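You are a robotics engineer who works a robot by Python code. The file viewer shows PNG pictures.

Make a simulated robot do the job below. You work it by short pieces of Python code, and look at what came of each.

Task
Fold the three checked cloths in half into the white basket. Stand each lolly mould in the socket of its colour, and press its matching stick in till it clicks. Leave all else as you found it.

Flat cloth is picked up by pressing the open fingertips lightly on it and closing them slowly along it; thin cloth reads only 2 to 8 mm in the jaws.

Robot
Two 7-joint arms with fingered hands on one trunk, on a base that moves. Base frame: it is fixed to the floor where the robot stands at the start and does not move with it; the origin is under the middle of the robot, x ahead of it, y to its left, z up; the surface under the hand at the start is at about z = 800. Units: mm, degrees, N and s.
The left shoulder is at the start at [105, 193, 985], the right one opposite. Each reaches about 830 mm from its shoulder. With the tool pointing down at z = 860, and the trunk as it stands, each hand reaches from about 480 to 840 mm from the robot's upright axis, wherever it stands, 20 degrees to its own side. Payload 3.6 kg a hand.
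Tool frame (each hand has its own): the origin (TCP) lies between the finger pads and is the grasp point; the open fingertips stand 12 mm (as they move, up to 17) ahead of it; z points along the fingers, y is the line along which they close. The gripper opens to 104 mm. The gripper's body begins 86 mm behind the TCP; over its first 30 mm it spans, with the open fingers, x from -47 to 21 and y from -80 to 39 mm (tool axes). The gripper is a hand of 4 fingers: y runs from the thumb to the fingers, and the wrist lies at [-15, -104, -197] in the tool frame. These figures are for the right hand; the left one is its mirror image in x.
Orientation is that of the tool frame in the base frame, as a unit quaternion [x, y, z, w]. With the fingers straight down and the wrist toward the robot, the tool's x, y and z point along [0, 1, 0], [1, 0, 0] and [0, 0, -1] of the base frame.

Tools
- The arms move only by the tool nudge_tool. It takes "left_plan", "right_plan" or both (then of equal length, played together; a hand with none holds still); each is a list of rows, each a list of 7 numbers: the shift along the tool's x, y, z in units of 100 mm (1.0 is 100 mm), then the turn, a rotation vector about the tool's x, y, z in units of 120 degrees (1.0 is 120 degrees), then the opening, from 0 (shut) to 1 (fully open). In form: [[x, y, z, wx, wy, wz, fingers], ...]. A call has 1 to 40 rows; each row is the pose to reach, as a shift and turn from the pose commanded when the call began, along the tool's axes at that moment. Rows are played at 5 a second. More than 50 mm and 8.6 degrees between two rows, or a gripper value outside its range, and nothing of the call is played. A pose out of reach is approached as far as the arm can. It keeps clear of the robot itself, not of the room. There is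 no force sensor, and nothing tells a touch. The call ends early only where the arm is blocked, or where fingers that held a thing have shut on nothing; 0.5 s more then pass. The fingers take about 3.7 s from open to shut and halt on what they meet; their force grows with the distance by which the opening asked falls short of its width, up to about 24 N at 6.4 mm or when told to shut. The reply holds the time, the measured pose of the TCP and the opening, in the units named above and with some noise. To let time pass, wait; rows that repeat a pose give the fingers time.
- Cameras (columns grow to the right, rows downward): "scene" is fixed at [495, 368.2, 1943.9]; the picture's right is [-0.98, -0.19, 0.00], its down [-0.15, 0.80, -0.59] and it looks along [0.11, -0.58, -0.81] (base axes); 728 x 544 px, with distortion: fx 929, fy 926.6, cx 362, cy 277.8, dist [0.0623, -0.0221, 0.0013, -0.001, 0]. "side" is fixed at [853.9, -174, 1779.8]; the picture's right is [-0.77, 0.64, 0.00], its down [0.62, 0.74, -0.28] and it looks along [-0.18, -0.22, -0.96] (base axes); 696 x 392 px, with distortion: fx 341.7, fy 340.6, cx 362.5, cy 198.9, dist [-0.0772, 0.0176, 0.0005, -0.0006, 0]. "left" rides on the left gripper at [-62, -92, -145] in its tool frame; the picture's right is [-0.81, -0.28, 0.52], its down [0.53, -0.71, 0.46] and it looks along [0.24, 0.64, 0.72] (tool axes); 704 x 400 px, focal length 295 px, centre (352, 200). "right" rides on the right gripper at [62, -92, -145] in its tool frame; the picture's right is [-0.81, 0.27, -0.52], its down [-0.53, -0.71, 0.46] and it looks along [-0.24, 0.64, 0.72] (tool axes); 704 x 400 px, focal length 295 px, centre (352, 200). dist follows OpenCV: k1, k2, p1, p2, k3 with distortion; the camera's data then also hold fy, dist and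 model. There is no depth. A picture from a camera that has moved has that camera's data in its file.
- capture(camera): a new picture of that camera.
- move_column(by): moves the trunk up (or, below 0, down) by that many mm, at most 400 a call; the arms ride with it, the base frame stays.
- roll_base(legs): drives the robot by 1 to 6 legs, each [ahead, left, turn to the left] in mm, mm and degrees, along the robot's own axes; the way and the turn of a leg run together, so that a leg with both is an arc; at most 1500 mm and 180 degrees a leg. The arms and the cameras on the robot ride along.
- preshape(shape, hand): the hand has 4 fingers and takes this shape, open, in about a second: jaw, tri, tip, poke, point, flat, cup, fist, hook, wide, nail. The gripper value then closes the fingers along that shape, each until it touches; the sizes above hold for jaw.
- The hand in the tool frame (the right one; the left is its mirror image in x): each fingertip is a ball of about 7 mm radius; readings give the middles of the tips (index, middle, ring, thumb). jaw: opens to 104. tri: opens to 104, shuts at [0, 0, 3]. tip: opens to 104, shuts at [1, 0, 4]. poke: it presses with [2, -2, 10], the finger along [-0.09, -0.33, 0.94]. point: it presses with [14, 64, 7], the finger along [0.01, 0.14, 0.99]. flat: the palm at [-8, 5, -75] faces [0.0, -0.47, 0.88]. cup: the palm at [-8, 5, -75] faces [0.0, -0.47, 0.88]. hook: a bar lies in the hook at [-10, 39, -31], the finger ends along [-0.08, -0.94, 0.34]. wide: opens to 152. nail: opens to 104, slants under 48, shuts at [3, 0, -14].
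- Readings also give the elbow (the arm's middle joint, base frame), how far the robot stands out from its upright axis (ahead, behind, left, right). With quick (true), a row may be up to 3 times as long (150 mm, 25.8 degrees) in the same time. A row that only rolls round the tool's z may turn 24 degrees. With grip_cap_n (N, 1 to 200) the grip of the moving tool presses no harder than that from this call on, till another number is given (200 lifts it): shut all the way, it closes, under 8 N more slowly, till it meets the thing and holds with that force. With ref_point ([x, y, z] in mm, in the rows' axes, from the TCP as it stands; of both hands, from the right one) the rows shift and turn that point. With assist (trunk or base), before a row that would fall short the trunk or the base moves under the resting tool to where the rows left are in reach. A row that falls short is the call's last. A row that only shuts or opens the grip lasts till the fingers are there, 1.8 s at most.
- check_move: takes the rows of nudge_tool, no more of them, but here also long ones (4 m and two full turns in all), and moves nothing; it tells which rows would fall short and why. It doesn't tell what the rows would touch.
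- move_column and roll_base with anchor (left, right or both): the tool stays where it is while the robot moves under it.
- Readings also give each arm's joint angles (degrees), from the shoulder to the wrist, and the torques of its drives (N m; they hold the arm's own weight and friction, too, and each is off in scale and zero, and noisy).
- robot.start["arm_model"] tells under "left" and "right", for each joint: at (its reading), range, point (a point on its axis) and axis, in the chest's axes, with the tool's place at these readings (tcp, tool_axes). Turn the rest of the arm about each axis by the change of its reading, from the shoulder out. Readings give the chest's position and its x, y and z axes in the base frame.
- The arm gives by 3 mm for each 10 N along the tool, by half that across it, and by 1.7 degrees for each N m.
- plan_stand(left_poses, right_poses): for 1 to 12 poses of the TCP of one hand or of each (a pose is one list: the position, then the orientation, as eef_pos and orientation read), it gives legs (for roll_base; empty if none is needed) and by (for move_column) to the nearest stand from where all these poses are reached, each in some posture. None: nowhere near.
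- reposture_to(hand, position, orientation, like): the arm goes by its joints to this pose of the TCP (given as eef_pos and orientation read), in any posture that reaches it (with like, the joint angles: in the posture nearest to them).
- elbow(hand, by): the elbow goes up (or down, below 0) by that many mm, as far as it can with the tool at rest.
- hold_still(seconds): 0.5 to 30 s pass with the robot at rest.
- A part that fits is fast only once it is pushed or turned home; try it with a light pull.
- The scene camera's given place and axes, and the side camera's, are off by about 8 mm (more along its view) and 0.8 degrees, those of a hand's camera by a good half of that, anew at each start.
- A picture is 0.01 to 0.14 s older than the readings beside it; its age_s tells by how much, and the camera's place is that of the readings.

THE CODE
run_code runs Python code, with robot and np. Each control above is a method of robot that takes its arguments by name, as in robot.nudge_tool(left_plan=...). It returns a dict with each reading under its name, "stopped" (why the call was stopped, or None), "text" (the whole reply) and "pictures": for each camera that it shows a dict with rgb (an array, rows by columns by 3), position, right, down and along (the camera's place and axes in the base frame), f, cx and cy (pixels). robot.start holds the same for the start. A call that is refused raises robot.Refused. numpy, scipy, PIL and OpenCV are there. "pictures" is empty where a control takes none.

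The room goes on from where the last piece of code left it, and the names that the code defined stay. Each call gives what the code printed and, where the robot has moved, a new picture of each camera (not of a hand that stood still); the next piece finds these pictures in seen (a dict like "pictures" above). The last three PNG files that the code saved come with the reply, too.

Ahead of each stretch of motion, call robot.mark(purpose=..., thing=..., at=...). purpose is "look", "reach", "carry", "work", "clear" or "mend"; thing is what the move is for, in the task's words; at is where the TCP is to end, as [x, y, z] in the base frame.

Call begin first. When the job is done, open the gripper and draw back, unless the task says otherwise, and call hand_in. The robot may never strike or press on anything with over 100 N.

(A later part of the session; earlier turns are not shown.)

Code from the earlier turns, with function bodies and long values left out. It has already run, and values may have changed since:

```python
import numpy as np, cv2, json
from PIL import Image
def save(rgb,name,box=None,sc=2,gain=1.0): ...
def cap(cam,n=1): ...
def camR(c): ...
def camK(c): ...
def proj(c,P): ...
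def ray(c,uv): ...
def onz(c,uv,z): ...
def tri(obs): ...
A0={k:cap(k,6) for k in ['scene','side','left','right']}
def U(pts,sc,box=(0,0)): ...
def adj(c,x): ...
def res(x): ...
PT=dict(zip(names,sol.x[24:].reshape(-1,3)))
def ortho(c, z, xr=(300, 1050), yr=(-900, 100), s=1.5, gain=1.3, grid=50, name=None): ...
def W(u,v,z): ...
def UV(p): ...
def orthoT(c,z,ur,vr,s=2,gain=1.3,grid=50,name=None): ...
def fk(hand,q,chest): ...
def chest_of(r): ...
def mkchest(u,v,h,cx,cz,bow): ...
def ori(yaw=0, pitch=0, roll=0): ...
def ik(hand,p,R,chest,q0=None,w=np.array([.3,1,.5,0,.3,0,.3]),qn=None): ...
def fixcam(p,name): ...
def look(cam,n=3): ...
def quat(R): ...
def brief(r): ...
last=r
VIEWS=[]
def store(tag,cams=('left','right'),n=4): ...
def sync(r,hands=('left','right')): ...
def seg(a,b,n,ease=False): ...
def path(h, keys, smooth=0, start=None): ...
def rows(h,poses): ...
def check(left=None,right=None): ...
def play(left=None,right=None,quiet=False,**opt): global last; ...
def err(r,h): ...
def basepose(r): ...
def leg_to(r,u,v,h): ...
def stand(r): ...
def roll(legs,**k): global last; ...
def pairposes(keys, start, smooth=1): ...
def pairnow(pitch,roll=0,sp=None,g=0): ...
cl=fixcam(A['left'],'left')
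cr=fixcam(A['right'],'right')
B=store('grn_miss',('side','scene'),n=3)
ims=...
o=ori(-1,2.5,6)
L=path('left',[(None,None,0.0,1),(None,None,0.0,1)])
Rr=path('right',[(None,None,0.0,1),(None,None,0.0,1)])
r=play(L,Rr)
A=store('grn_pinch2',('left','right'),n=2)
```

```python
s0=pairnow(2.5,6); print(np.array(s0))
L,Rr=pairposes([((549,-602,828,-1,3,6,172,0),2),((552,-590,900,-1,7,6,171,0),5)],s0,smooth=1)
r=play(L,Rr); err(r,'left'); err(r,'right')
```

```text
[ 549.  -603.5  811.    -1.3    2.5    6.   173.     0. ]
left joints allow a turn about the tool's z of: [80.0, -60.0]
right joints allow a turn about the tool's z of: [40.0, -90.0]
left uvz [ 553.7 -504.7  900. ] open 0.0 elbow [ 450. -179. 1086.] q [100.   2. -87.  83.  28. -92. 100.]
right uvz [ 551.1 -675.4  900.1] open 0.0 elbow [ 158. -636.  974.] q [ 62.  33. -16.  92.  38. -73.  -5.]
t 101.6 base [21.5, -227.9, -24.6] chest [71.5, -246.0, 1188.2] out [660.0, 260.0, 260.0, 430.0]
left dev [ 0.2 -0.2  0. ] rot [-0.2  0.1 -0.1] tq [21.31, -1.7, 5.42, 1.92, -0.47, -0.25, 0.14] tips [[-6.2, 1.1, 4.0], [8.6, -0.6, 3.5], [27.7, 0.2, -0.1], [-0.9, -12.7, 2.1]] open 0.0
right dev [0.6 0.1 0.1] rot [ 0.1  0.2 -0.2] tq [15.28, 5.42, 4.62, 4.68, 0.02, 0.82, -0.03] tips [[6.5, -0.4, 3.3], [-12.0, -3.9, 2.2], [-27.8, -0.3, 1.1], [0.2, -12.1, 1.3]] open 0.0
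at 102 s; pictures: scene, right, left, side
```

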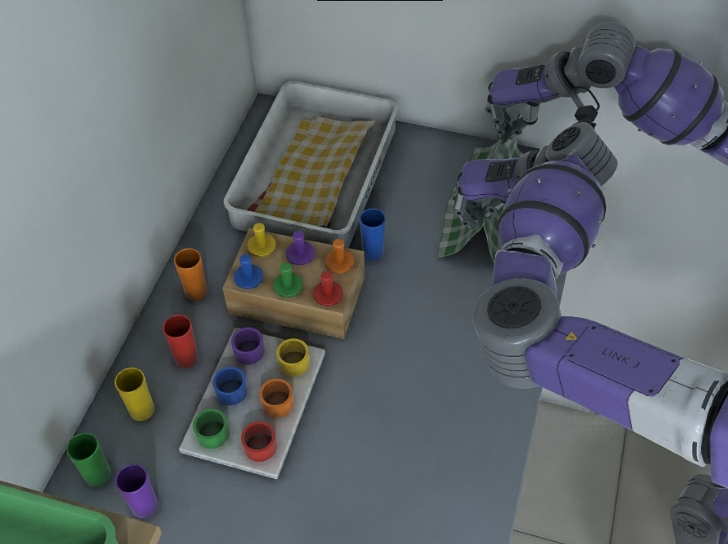

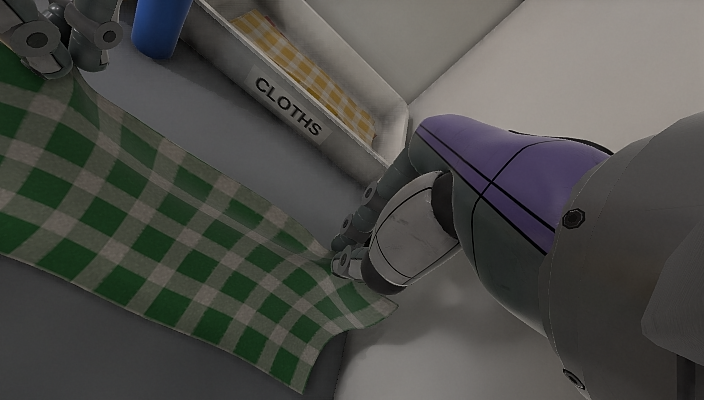

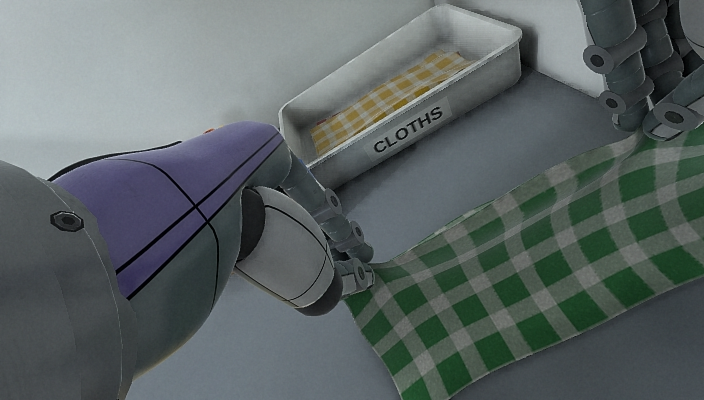

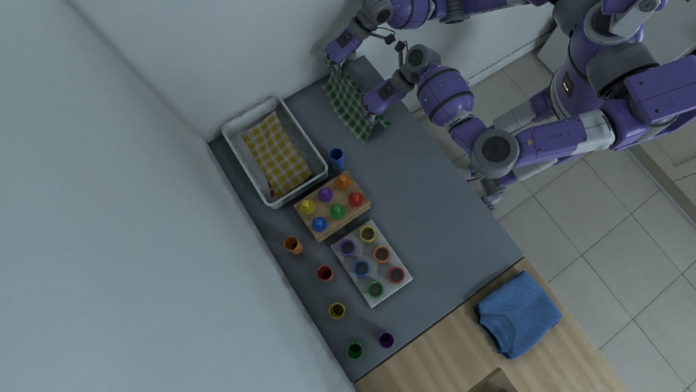

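```python
robot.mark(purpose='carry',thing='green checked cloth',at=W(795,-578,845).round().tolist())
L,Rr=pairposes([((562,-580,975,-1,13,6,171,0),4),((595,-572,1062,0,20,6,171,0),5)],pairnow(7,6,sp=171),smooth=1)
print(check(L,Rr)[:60])
r=play(L,Rr); err(r,'right')
if not r['stopped'] and UV(r['right_elbow'])[1]>-665:
    r=roll([leg_to(last,264,-222,-19.4)])
    L,Rr=pairposes([((875,-575,1030,0,18,6,171,0),4),((916,-577,985,0,15,6,171,0),4),((917,-577,962,0,15,6,171,0),2)],pairnow(20,6,sp=171),smooth=2)
    print(check(L,Rr)[:80])
    r=play(L,Rr); err(r,'left'); err(r,'right')
    A=store('grn_bask',('left','right','scene','side'),n=2)
    save(A['scene']['rgb'],'c.png',box=(200,0,460,260),sc=4,gain=1.4)
```

```text
every row is in reach
left fingertips at the last pose, as n
left joints allow a turn about the tool's z of: [160.0, -70.0]
right joints allow a turn about the tool's z of: [40.0, -90.0]
left uvz [ 595.6 -486.1 1061.4] open 0.0 elbow [ 469. -172. 1167.] q [ 114.    4.  -81.   89.   29. -103.   95.]
right uvz [ 596.4 -657.3 1061.7] open 0.0 elbow [ 211. -644. 1024.] q [ 77.  30. -14.  95.  40. -78.  -3.]
t 103.9 base [21.5, -227.9, -24.6] chest [71.5, -245.9, 1188.5] out [690.0, 260.0, 260.0, 420.0]
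right dev [ 1.4  0.2 -0.3] rot [ 0.1  0.1 -0.1] tq [16.24, 3.32, 4.65, 4.02, -0.19, 1.05, 0.03] tips [[5.3, -1.5, 3.3], [-12.0, -3.9, 2.2], [-27.8, -0.3, 1.1], [0.2, -12.1, 1.3]] open 0.0
left uvz [ 815.7 -484.4 1061.5] open 0.0 elbow [ 690. -169. 1167.] q [ 114.    4.  -81.   89.   29. -103.   95.]
right uvz [ 816.  -655.8 1061.6] open 0.0 elbow [ 431. -640. 1024.] q [ 77.  30. -14.  95.  40. -78.  -3.]
t 106.5 base [245.3, -242.2, -24.8] chest [291.2, -264.7, 1188.5] out [690.0, 260.0, 260.0, 420.0]
stand [ 267.6 -217.3  -19.4]
every row is in reach
left fingertips at the last pose, as now bent (base frame)
left joints allow a turn about the tool's z of: [100.0, -30.0]
right joints allow a turn about the tool's z of: [40.0, -30.0]
left uvz [ 917.5 -492.1  962.2] open 0.0 elbow [ 679. -184. 1125.] q [106.   1. -83.  61.  26. -78.  87.]
right uvz [ 917.5 -662.6  961.6] open 0.0 elbow [ 495. -594. 1045.] q [ 86.  18. -22.  58.  36. -59. -15.]
t 109.9 base [245.6, -242.2, -24.8] chest [291.7, -264.6, 1188.6] out [790.0, 260.0, 260.0, 350.0]
left dev [ 0.5 -0.6  0.2] rot [-0.1 -0.2  0.3] tq [23.15, -1.01, 4.32, 1.62, -0.55, -0.11, 0.16] tips [[-6.2, 1.1, 4.0], [8.6, -0.6, 3.5], [27.7, 0.2, -0.1], [-0.9, -12.7, 2.1]] open 0.0
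right dev [ 0.5 -0.1 -0.4] rot [-0.2 -0.3  0.2] tq [19.46, 2.38, 3.34, 6.13, 0.07, 0.88, 0.04] tips [[6.5, -1.5, 2.3], [-12.0, -3.9, 2.2], [-27.8, -0.3, 1.1], [0.2, -12.1, 1.3]] open 0.0
at 111 s; pictures: scene, right, left, side, c.png
```

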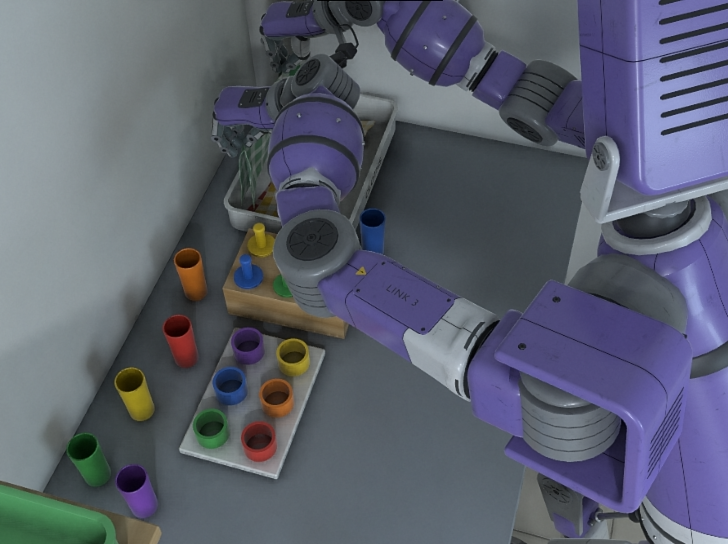

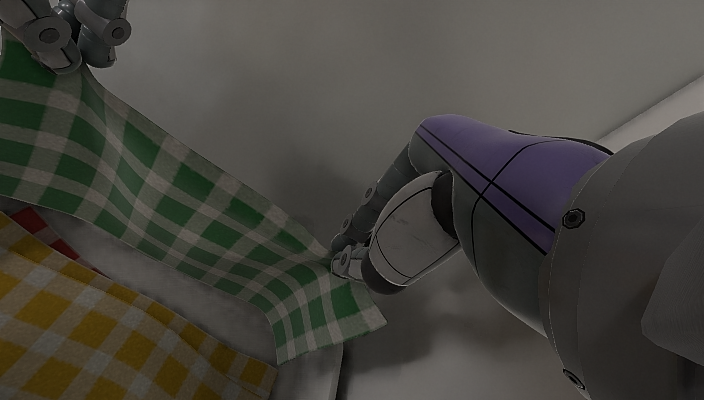

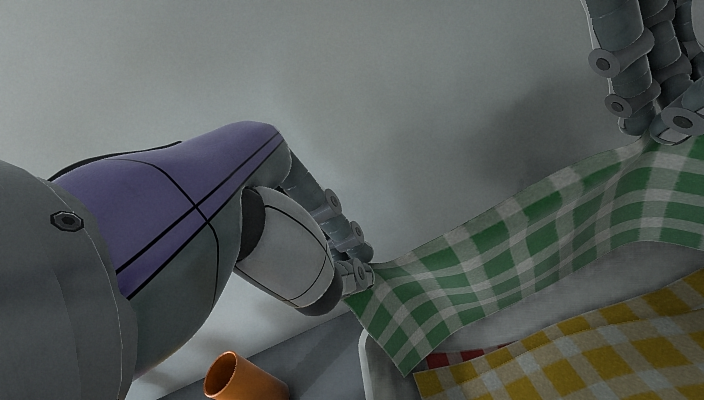

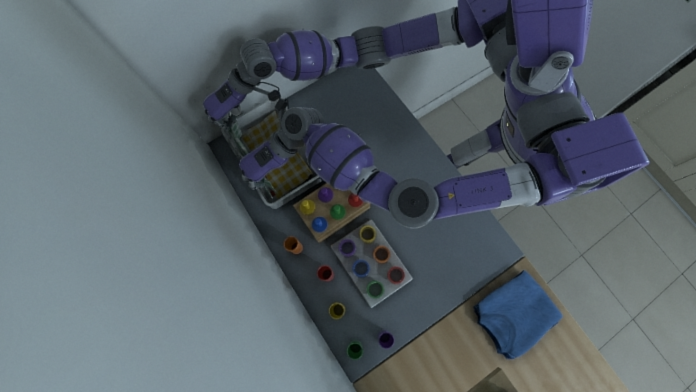

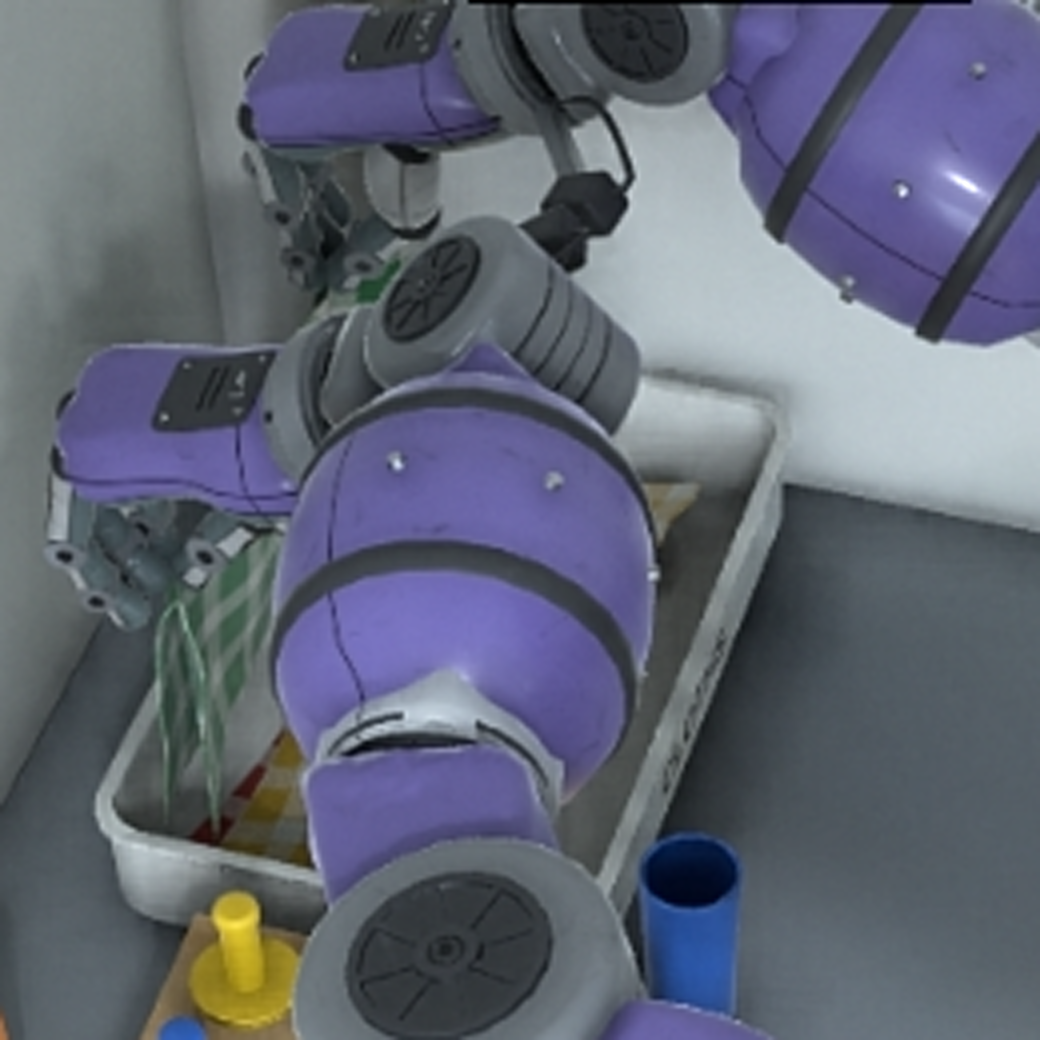

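```python
robot.mark(purpose='work',thing='green checked cloth',at=W(800,-577,845).round().tolist())
L,Rr=pairposes([((922,-577,946,0,15,6,171,0),2),((910,-577,928,0,15,6,171,0),2),((880,-577,900,0,14,6,171,0),3),((838,-577,867,0,12,6,171,0),4),((801,-577,845,0,10,6,171,0),4)],pairnow(15,6),smooth=1)
r=play(L,Rr); err(r,'left'); err(r,'right')
A=store('grn_laid',('left','right','scene','side'),n=2)
save(A['scene']['rgb'],'c.png',box=(200,0,460,260),sc=4,gain=1.4)
save(A['side']['rgb'],'b.png',box=(200,40,400,240),sc=5,gain=1.6)
```

```text
left joints allow a turn about the tool's z of: [80.0, -50.0]
right joints allow a turn about the tool's z of: [30.0, -70.0]
left uvz [ 800.6 -492.   845.1] open 0.0 elbow [ 663. -171. 1057.] q [ 94.   2. -90.  77.  20. -86. 102.]
right uvz [ 801.3 -662.7  845.1] open 0.0 elbow [ 385. -613.  959.] q [ 60.  28. -18.  84.  35. -60.  -8.]
t 114.1 base [245.5, -242.2, -24.8] chest [291.7, -264.6, 1188.6] out [690.0, 260.0, 260.0, 400.0]
left dev [-0.4 -0.5  0.1] rot [-0.2  0.1 -0.1] tq [20.22, -1.9, 5.64, 2.12, -0.48, -0.19, 0.0] tips [[-6.2, 1.1, 4.0], [8.6, -0.6, 3.5], [27.7, 0.2, -0.1], [-0.9, -12.7, 2.1]] open 0.0
right dev [ 0.3 -0.2  0.1] rot [-0.1 -0.3 -0.1] tq [14.58, 5.09, 4.59, 5.71, 0.08, 0.71, -0.02] tips [[6.2, 0.2, 3.4], [-12.0, -3.9, 2.2], [-27.8, -0.3, 1.1], [0.8, -11.0, 1.6]] open 0.0
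at 114 s; pictures: scene, right, left, side, c.png, b.png
```

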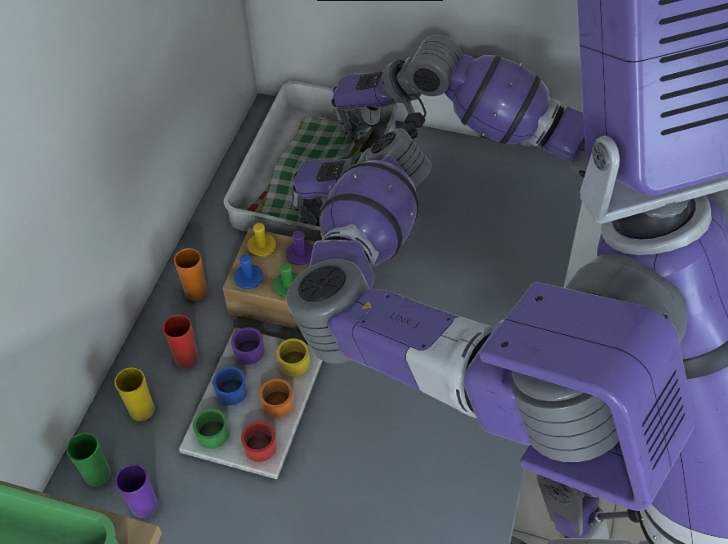

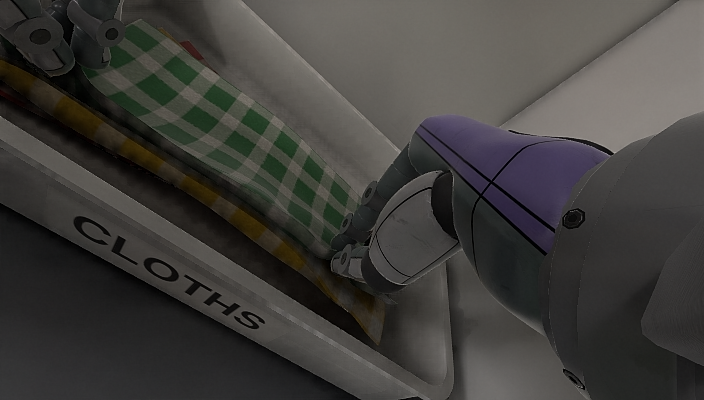

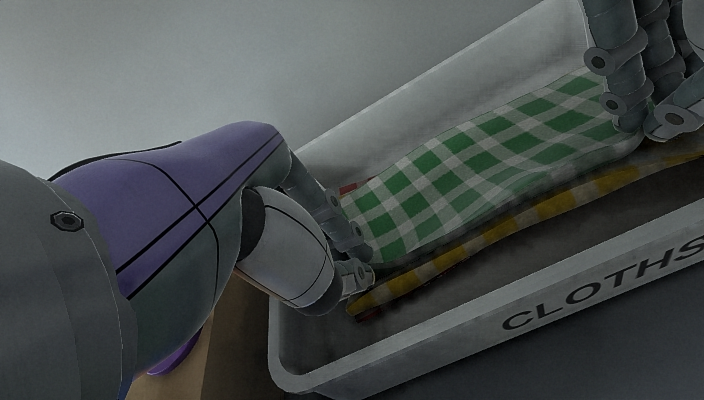

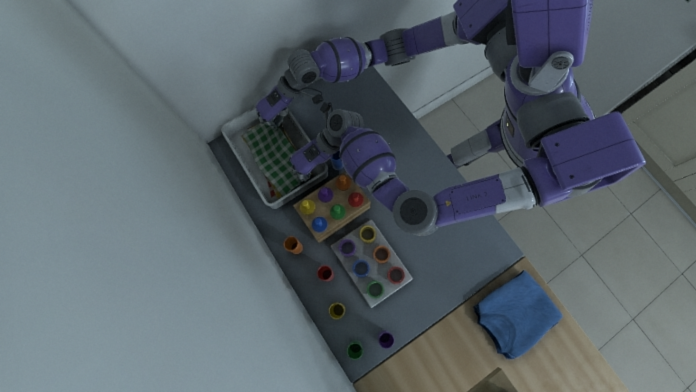

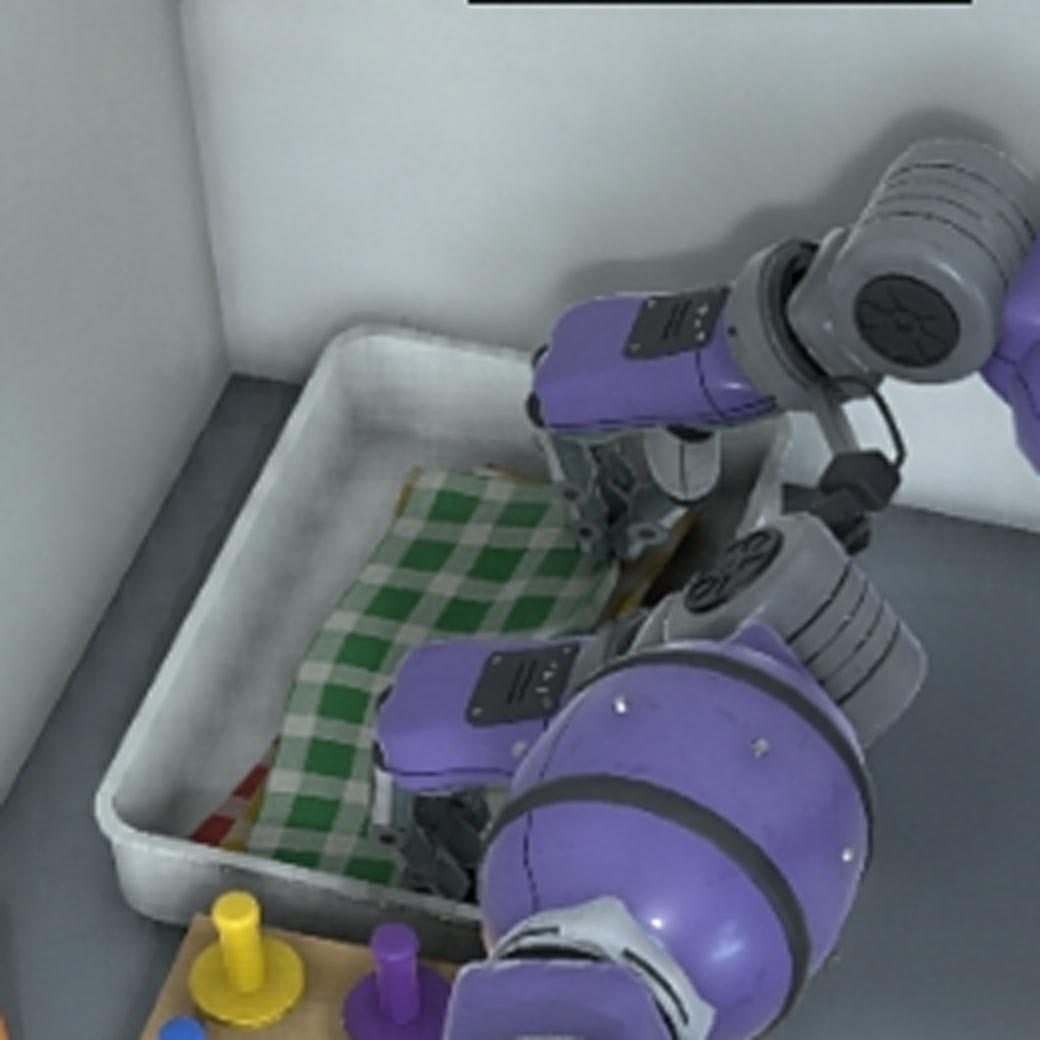

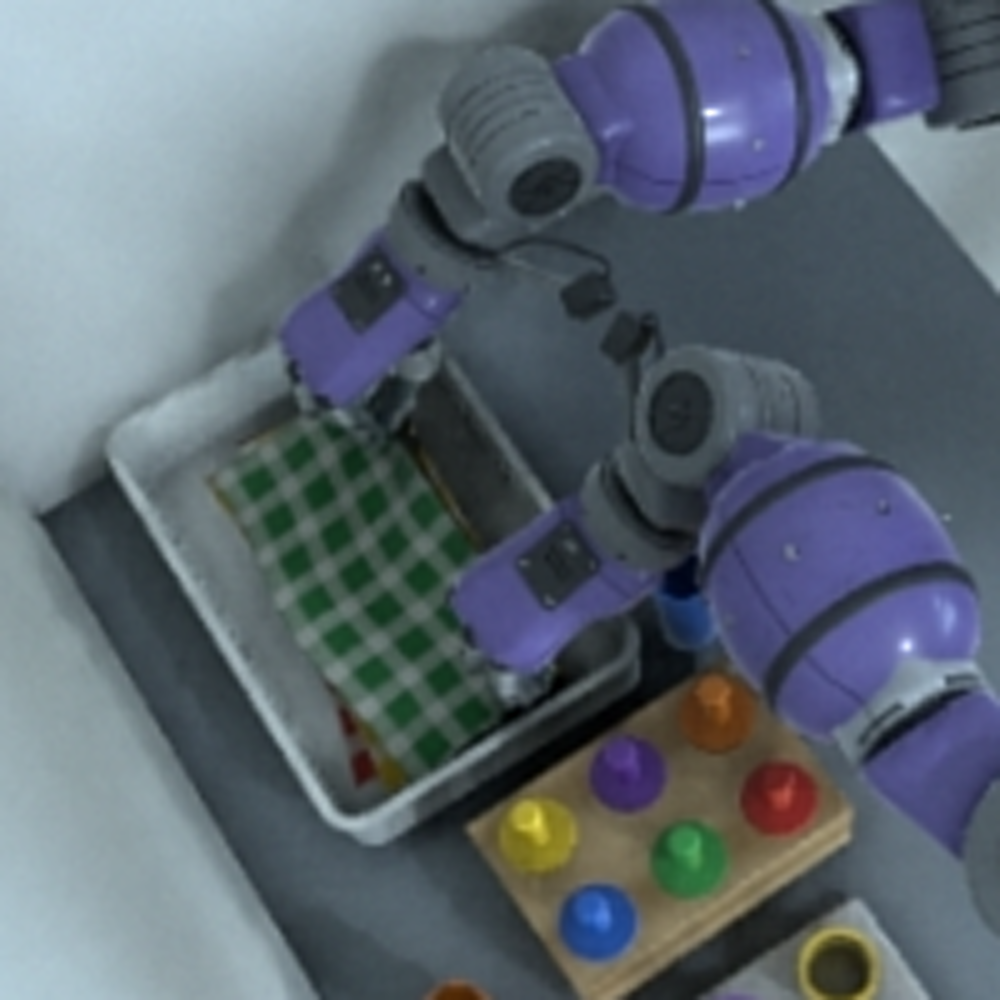

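```python
robot.mark(purpose='clear',thing='green checked cloth',at=W(790,-570,945).round().tolist())
L,Rr=pairposes([((801,-577,845,0,10,6,171,0.26),1),((799,-577,862,0,10,6,171,0.3),2),((790,-570,945,0,8,3,178,0.5),5)],pairnow(10,6),smooth=0)
r=play(L,Rr); err(r,'left'); err(r,'right')
A=store('grn_rel',('left','right','scene','side'),n=3)
ims=[orthoT(fixcam(A[c],c),825,(730,960),(-760,-420),s=2.2,gain=g) for c,g in(('left',2),('right',2.5),('scene',1.5),('side',1.7))]
Image.fromarray(np.vstack([np.hstack(ims[:2]),np.hstack(ims[2:])])).save('c.png')
save(A['right']['rgb'],'b.png',box=(0,0,444,400),sc=3,gain=2.5)
```

```text
left joints allow a turn about the tool's z of: [150.0, -60.0]
right joints allow a turn about the tool's z of: [40.0, -80.0]
left uvz [ 789.7 -481.   944.8] open 50.2 elbow [ 681. -168. 1107.] q [103.   4. -83.  86.  30. -98.  96.]
right uvz [ 789.9 -658.7  944.9] open 50.2 elbow [ 404. -635.  992.] q [ 68.  31. -16.  91.  41. -77.  -4.]
t 116.9 base [245.5, -242.2, -24.8] chest [291.6, -264.7, 1188.3] out [700.0, 260.0, 260.0, 420.0]
left dev [-0.3  0.  -0.2] rot [-0.2 -0.1  0. ] tq [21.38, -1.28, 5.62, 1.35, -0.51, -0.17, 0.09] tips [[-6.1, 32.6, 4.0], [10.7, 32.8, 4.1], [27.1, 32.8, 1.2], [-0.4, -32.5, 3.5]] open 50.2
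right dev [-0.1  0.3 -0.1] rot [-0.  -0.1  0.1] tq [16.11, 4.59, 4.57, 4.55, 0.05, 0.88, -0.05] tips [[5.8, 32.0, 4.3], [-11.2, 33.4, 3.9], [-28.0, 32.6, 0.5], [0.5, -33.2, 2.9]] open 50.2
at 117 s; pictures: scene, right, left, side, c.png, b.png
```

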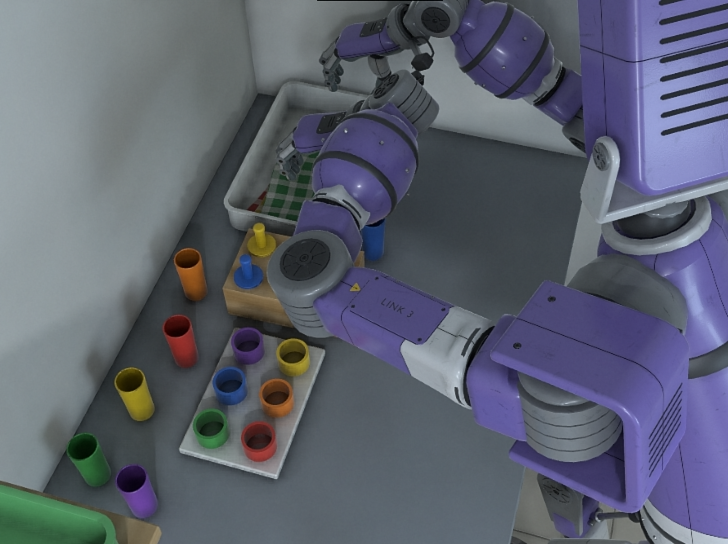

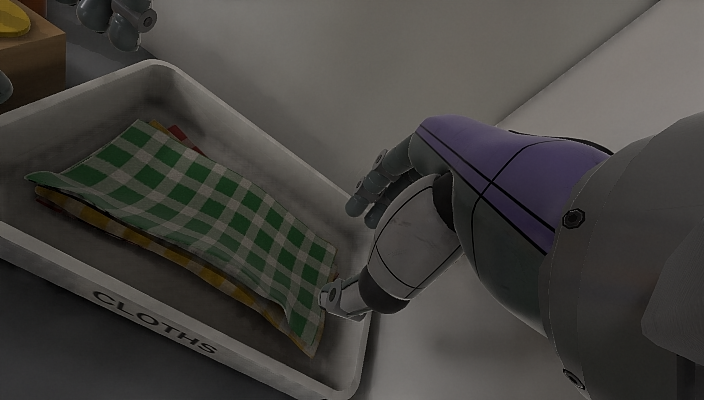

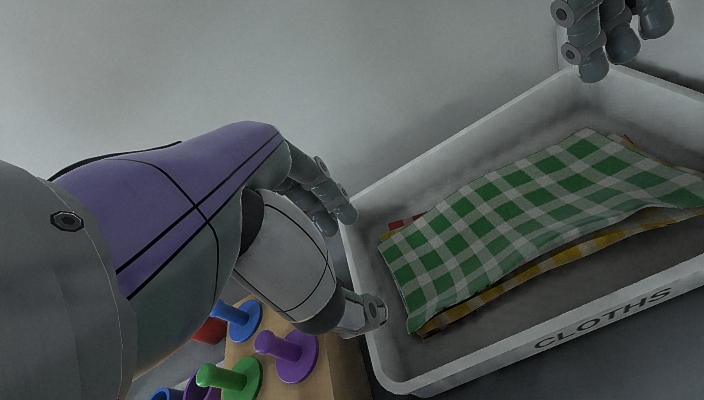

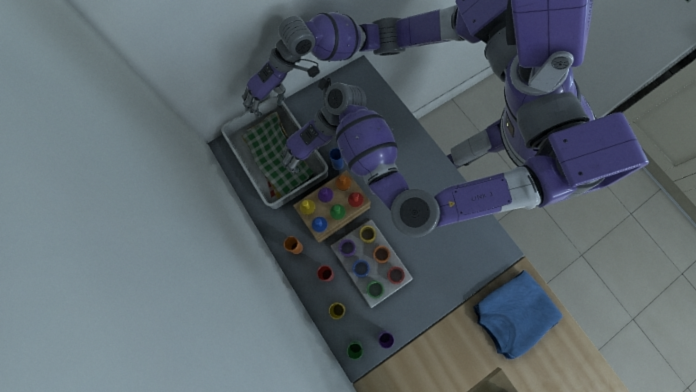

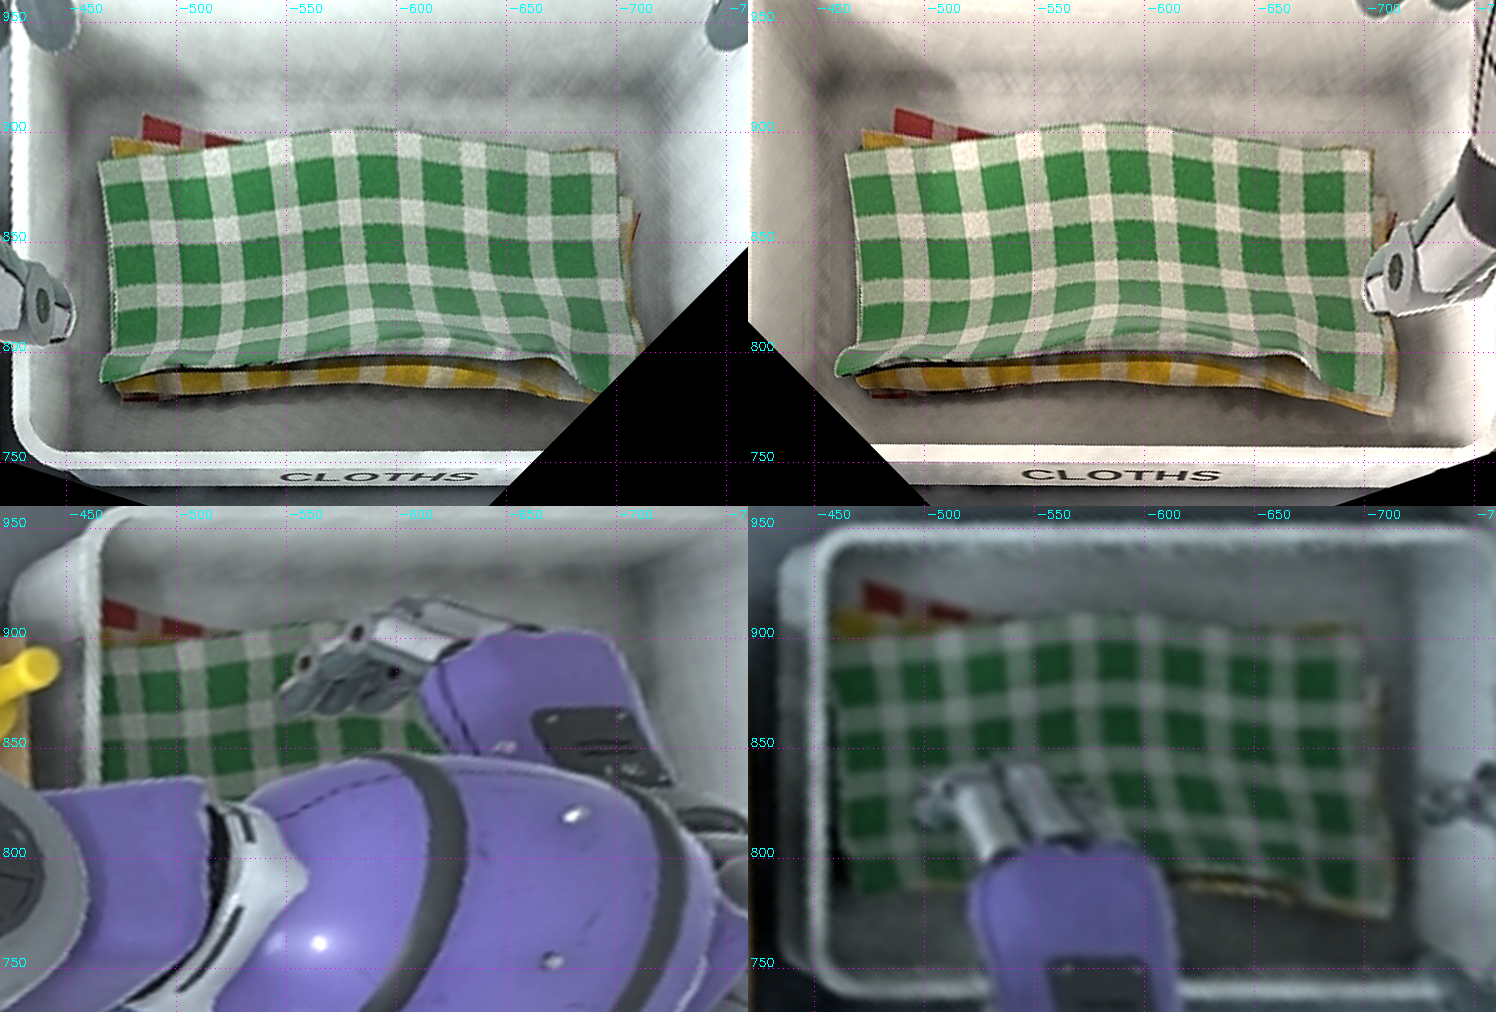

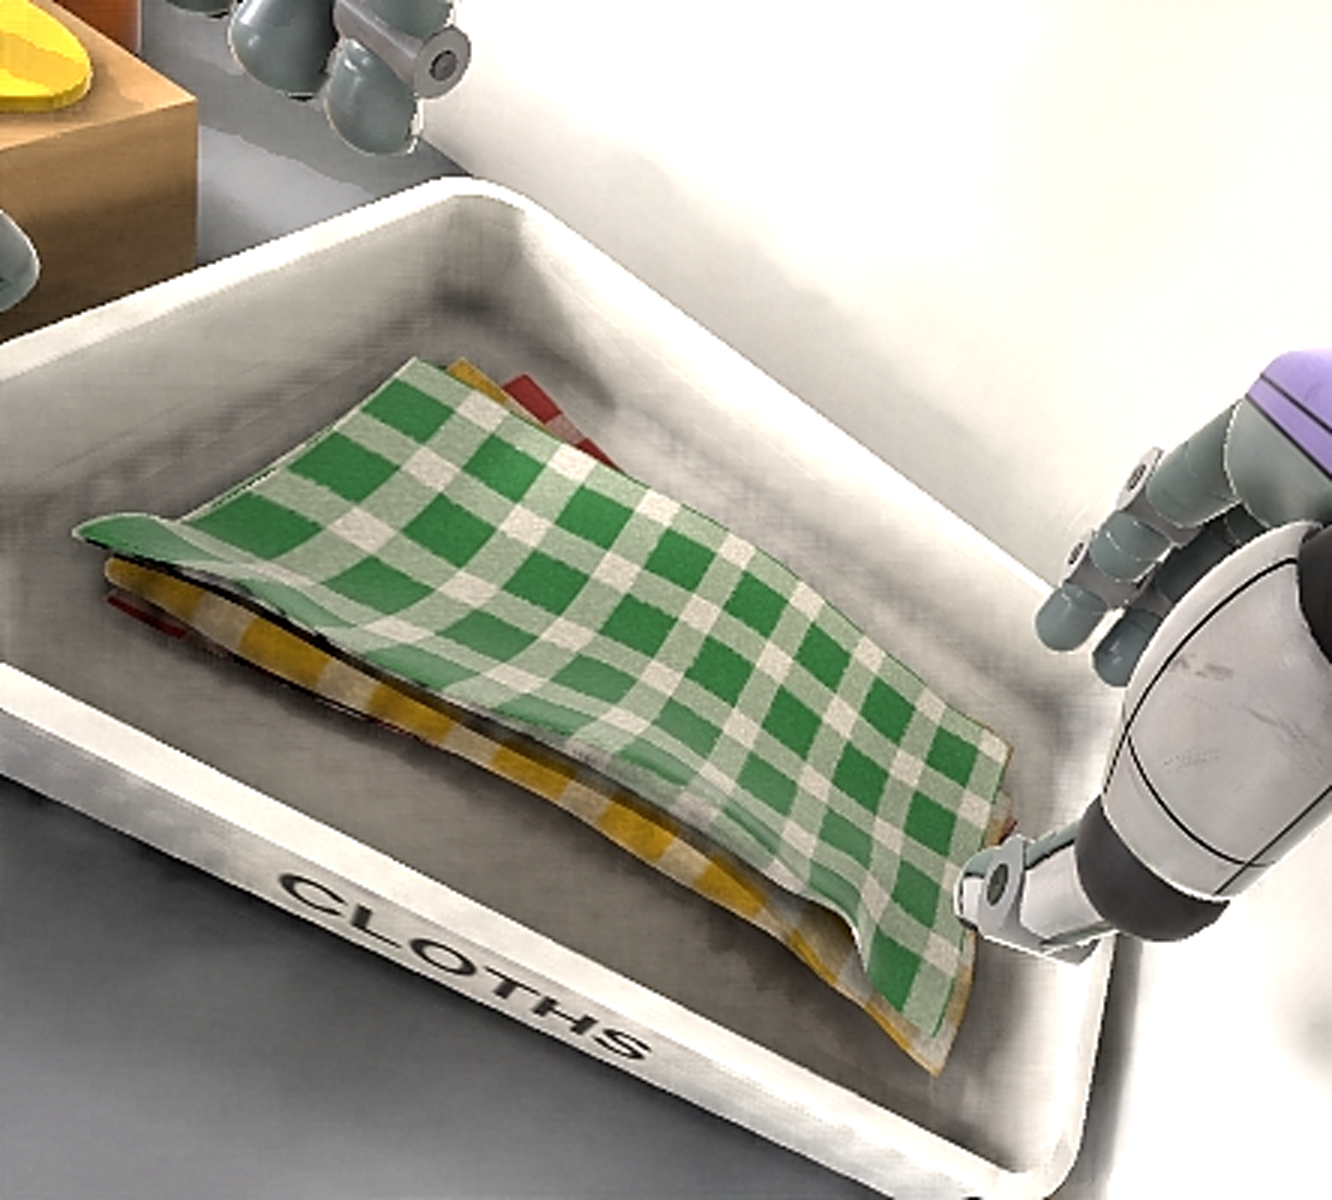

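```python
COL=['red','orange','yellow','green','blue','purple']
for c in A0: A0[c]['cam']=c; A0[c]['tag']='start'
ALLV=list(A0.values())+VIEWS
print([(i,v['tag'],v['cam']) for i,v in enumerate(ALLV)])
def circ(c,r,z,n=48,ax=None):
    t=np.arange(n)*2*np.pi/n; return np.c_[c[0]+r*np.cos(t),c[1]+r*np.sin(t),np.full(n,z)]
def overlay(cam,curves,box,sc,gain,name=None):
    im=np.clip(cam['rgb']*gain,0,255).astype(np.uint8)[box[1]:box[3],box[0]:box[2]]
    im=cv2.resize(im,None,fx=sc,fy=sc,interpolation=cv2.INTER_CUBIC)
    for P in curves:
        if ((P-cam['position'])@camR(cam)[2]).min()<10: continue
        for u in (proj(cam,P)-box[:2])*sc:
            if 0<=u[0]<im.shape[1] and 0<=u[1]<im.shape[0]: cv2.circle(im,(int(u[0]),int(u[1])),1,(0,255,255),-1)
    if name: Image.fromarray(im).save(name)
    return im
cur=[]
for c in COL:
    cur+=[circ(PT['s_'+c],22.5,842.3,24),circ(PT['s_'+c],18.5,842.3,24),circ(PT['s_'+c],22.5,812,24),circ(PT['m_'+c],19.5,884.6,24),circ(PT['m_'+c],16.5,801,24),circ(PT['k_'+c],21,874,24),circ(PT['k_'+c],8,910,12)]
V={(v['tag'],v['cam']):v for v in ALLV}
overlay(fixcam(V['red_lift','left'],'left'),cur,(310,0,610,200),5,1.5,'a.png')
overlay(fixcam(V['start','scene'],'scene'),cur,(160,200,400,400),6,1.3,'b.png')
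overlay(fixcam(V['grn_rel','left'],'left'),cur,(120,270,340,400),6,1.8,'c.png');
```

```text
[(0, 'start', 'scene'), (1, 'start', 'side'), (2, 'start', 'left'), (3, 'start', 'right'), (4, 'red_hi', 'left'), (5, 'red_hi', 'right'), (6, 'red_hi', 'scene'), (7, 'red_hi', 'side'), (8, 'red_lo', 'left'), (9, 'red_lo', 'right'), (10, 'red_lo', 'scene'), (11, 'red_lo', 'side'), (12, 'red_pinch1', 'left'), (13, 'red_pinch1', 'right'), (14, 'red_pinch1', 'side'), (15, 'red_pinch2', 'left'), (16, 'red_pinch2', 'right'), (17, 'red_pinch2', 'side'), (18, 'red_pinch3', 'left'), (19, 'red_pinch3', 'right'), (20, 'red_lift', 'left'), (21, 'red_lift', 'right'), (22, 'red_lift', 'scene'), (23, 'red_bask', 'left'), (24, 'red_bask', 'right'), (25, 'red_bask', 'scene'), (26, 'red_bask', 'side'), (27, 'red_laid', 'left'), (28, 'red_laid', 'right'), (29, 'red_laid', 'scene'), (30, 'red_laid', 'side'), (31, 'red_rel', 'left'), (32, 'red_rel', 'right'), (33, 'red_rel', 'scene'), (34, 'red_rel', 'side'), (35, 'yel0', 'scene'), (36, 'yel0', 'side'), (37, 'yel_down', 'left'), (38, 'yel_down', 'right'), (39, 'yel_pinch', 'left'), (40, 'yel_pinch', 'right'), (41, 'yel_bask', 'left'), (42, 'yel_bask', 'right'), (43, 'yel_bask', 'scene'), (44, 'yel_bask', 'side'), (45, 'yel_laid', 'left'), (46, 'yel_laid', 'right'), (47, 'yel_laid', 'scene'), (48, 'yel_laid', 'side'), (49, 'yel_rel', 'left'), (50, 'yel_rel', 'right'), (51, 'yel_rel', 'scene'), (52, 'yel_rel', 'side'), (53, 'grn_pinch', 'left'), (54, 'grn_pinch', 'right'), (55, 'grn_miss', 'side'), (56, 'grn_miss', 'scene'), (57, 'grn_down2', 'left'), (58, 'grn_down2', 'right'), (59, 'grn_pinch2', 'left'), (60, 'grn_pinch2', 'right'), (61, 'grn_bask', 'left'), (62, 'grn_bask', 'right'), (63, 'grn_bask', 'scene'), (64, 'grn_bask', 'side'), (65, 'grn_laid',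 'left'), (66, 'grn_laid', 'right'), (67, 'grn_laid', 'scene'), (68, 'grn_laid', 'side'), (69, 'grn_rel', 'left'), (70, 'grn_rel', 'right'), (71, 'grn_rel', 'scene'), (72, 'grn_rel', 'side')]
at 117 s; pictures: a.png, b.png, c.png
```

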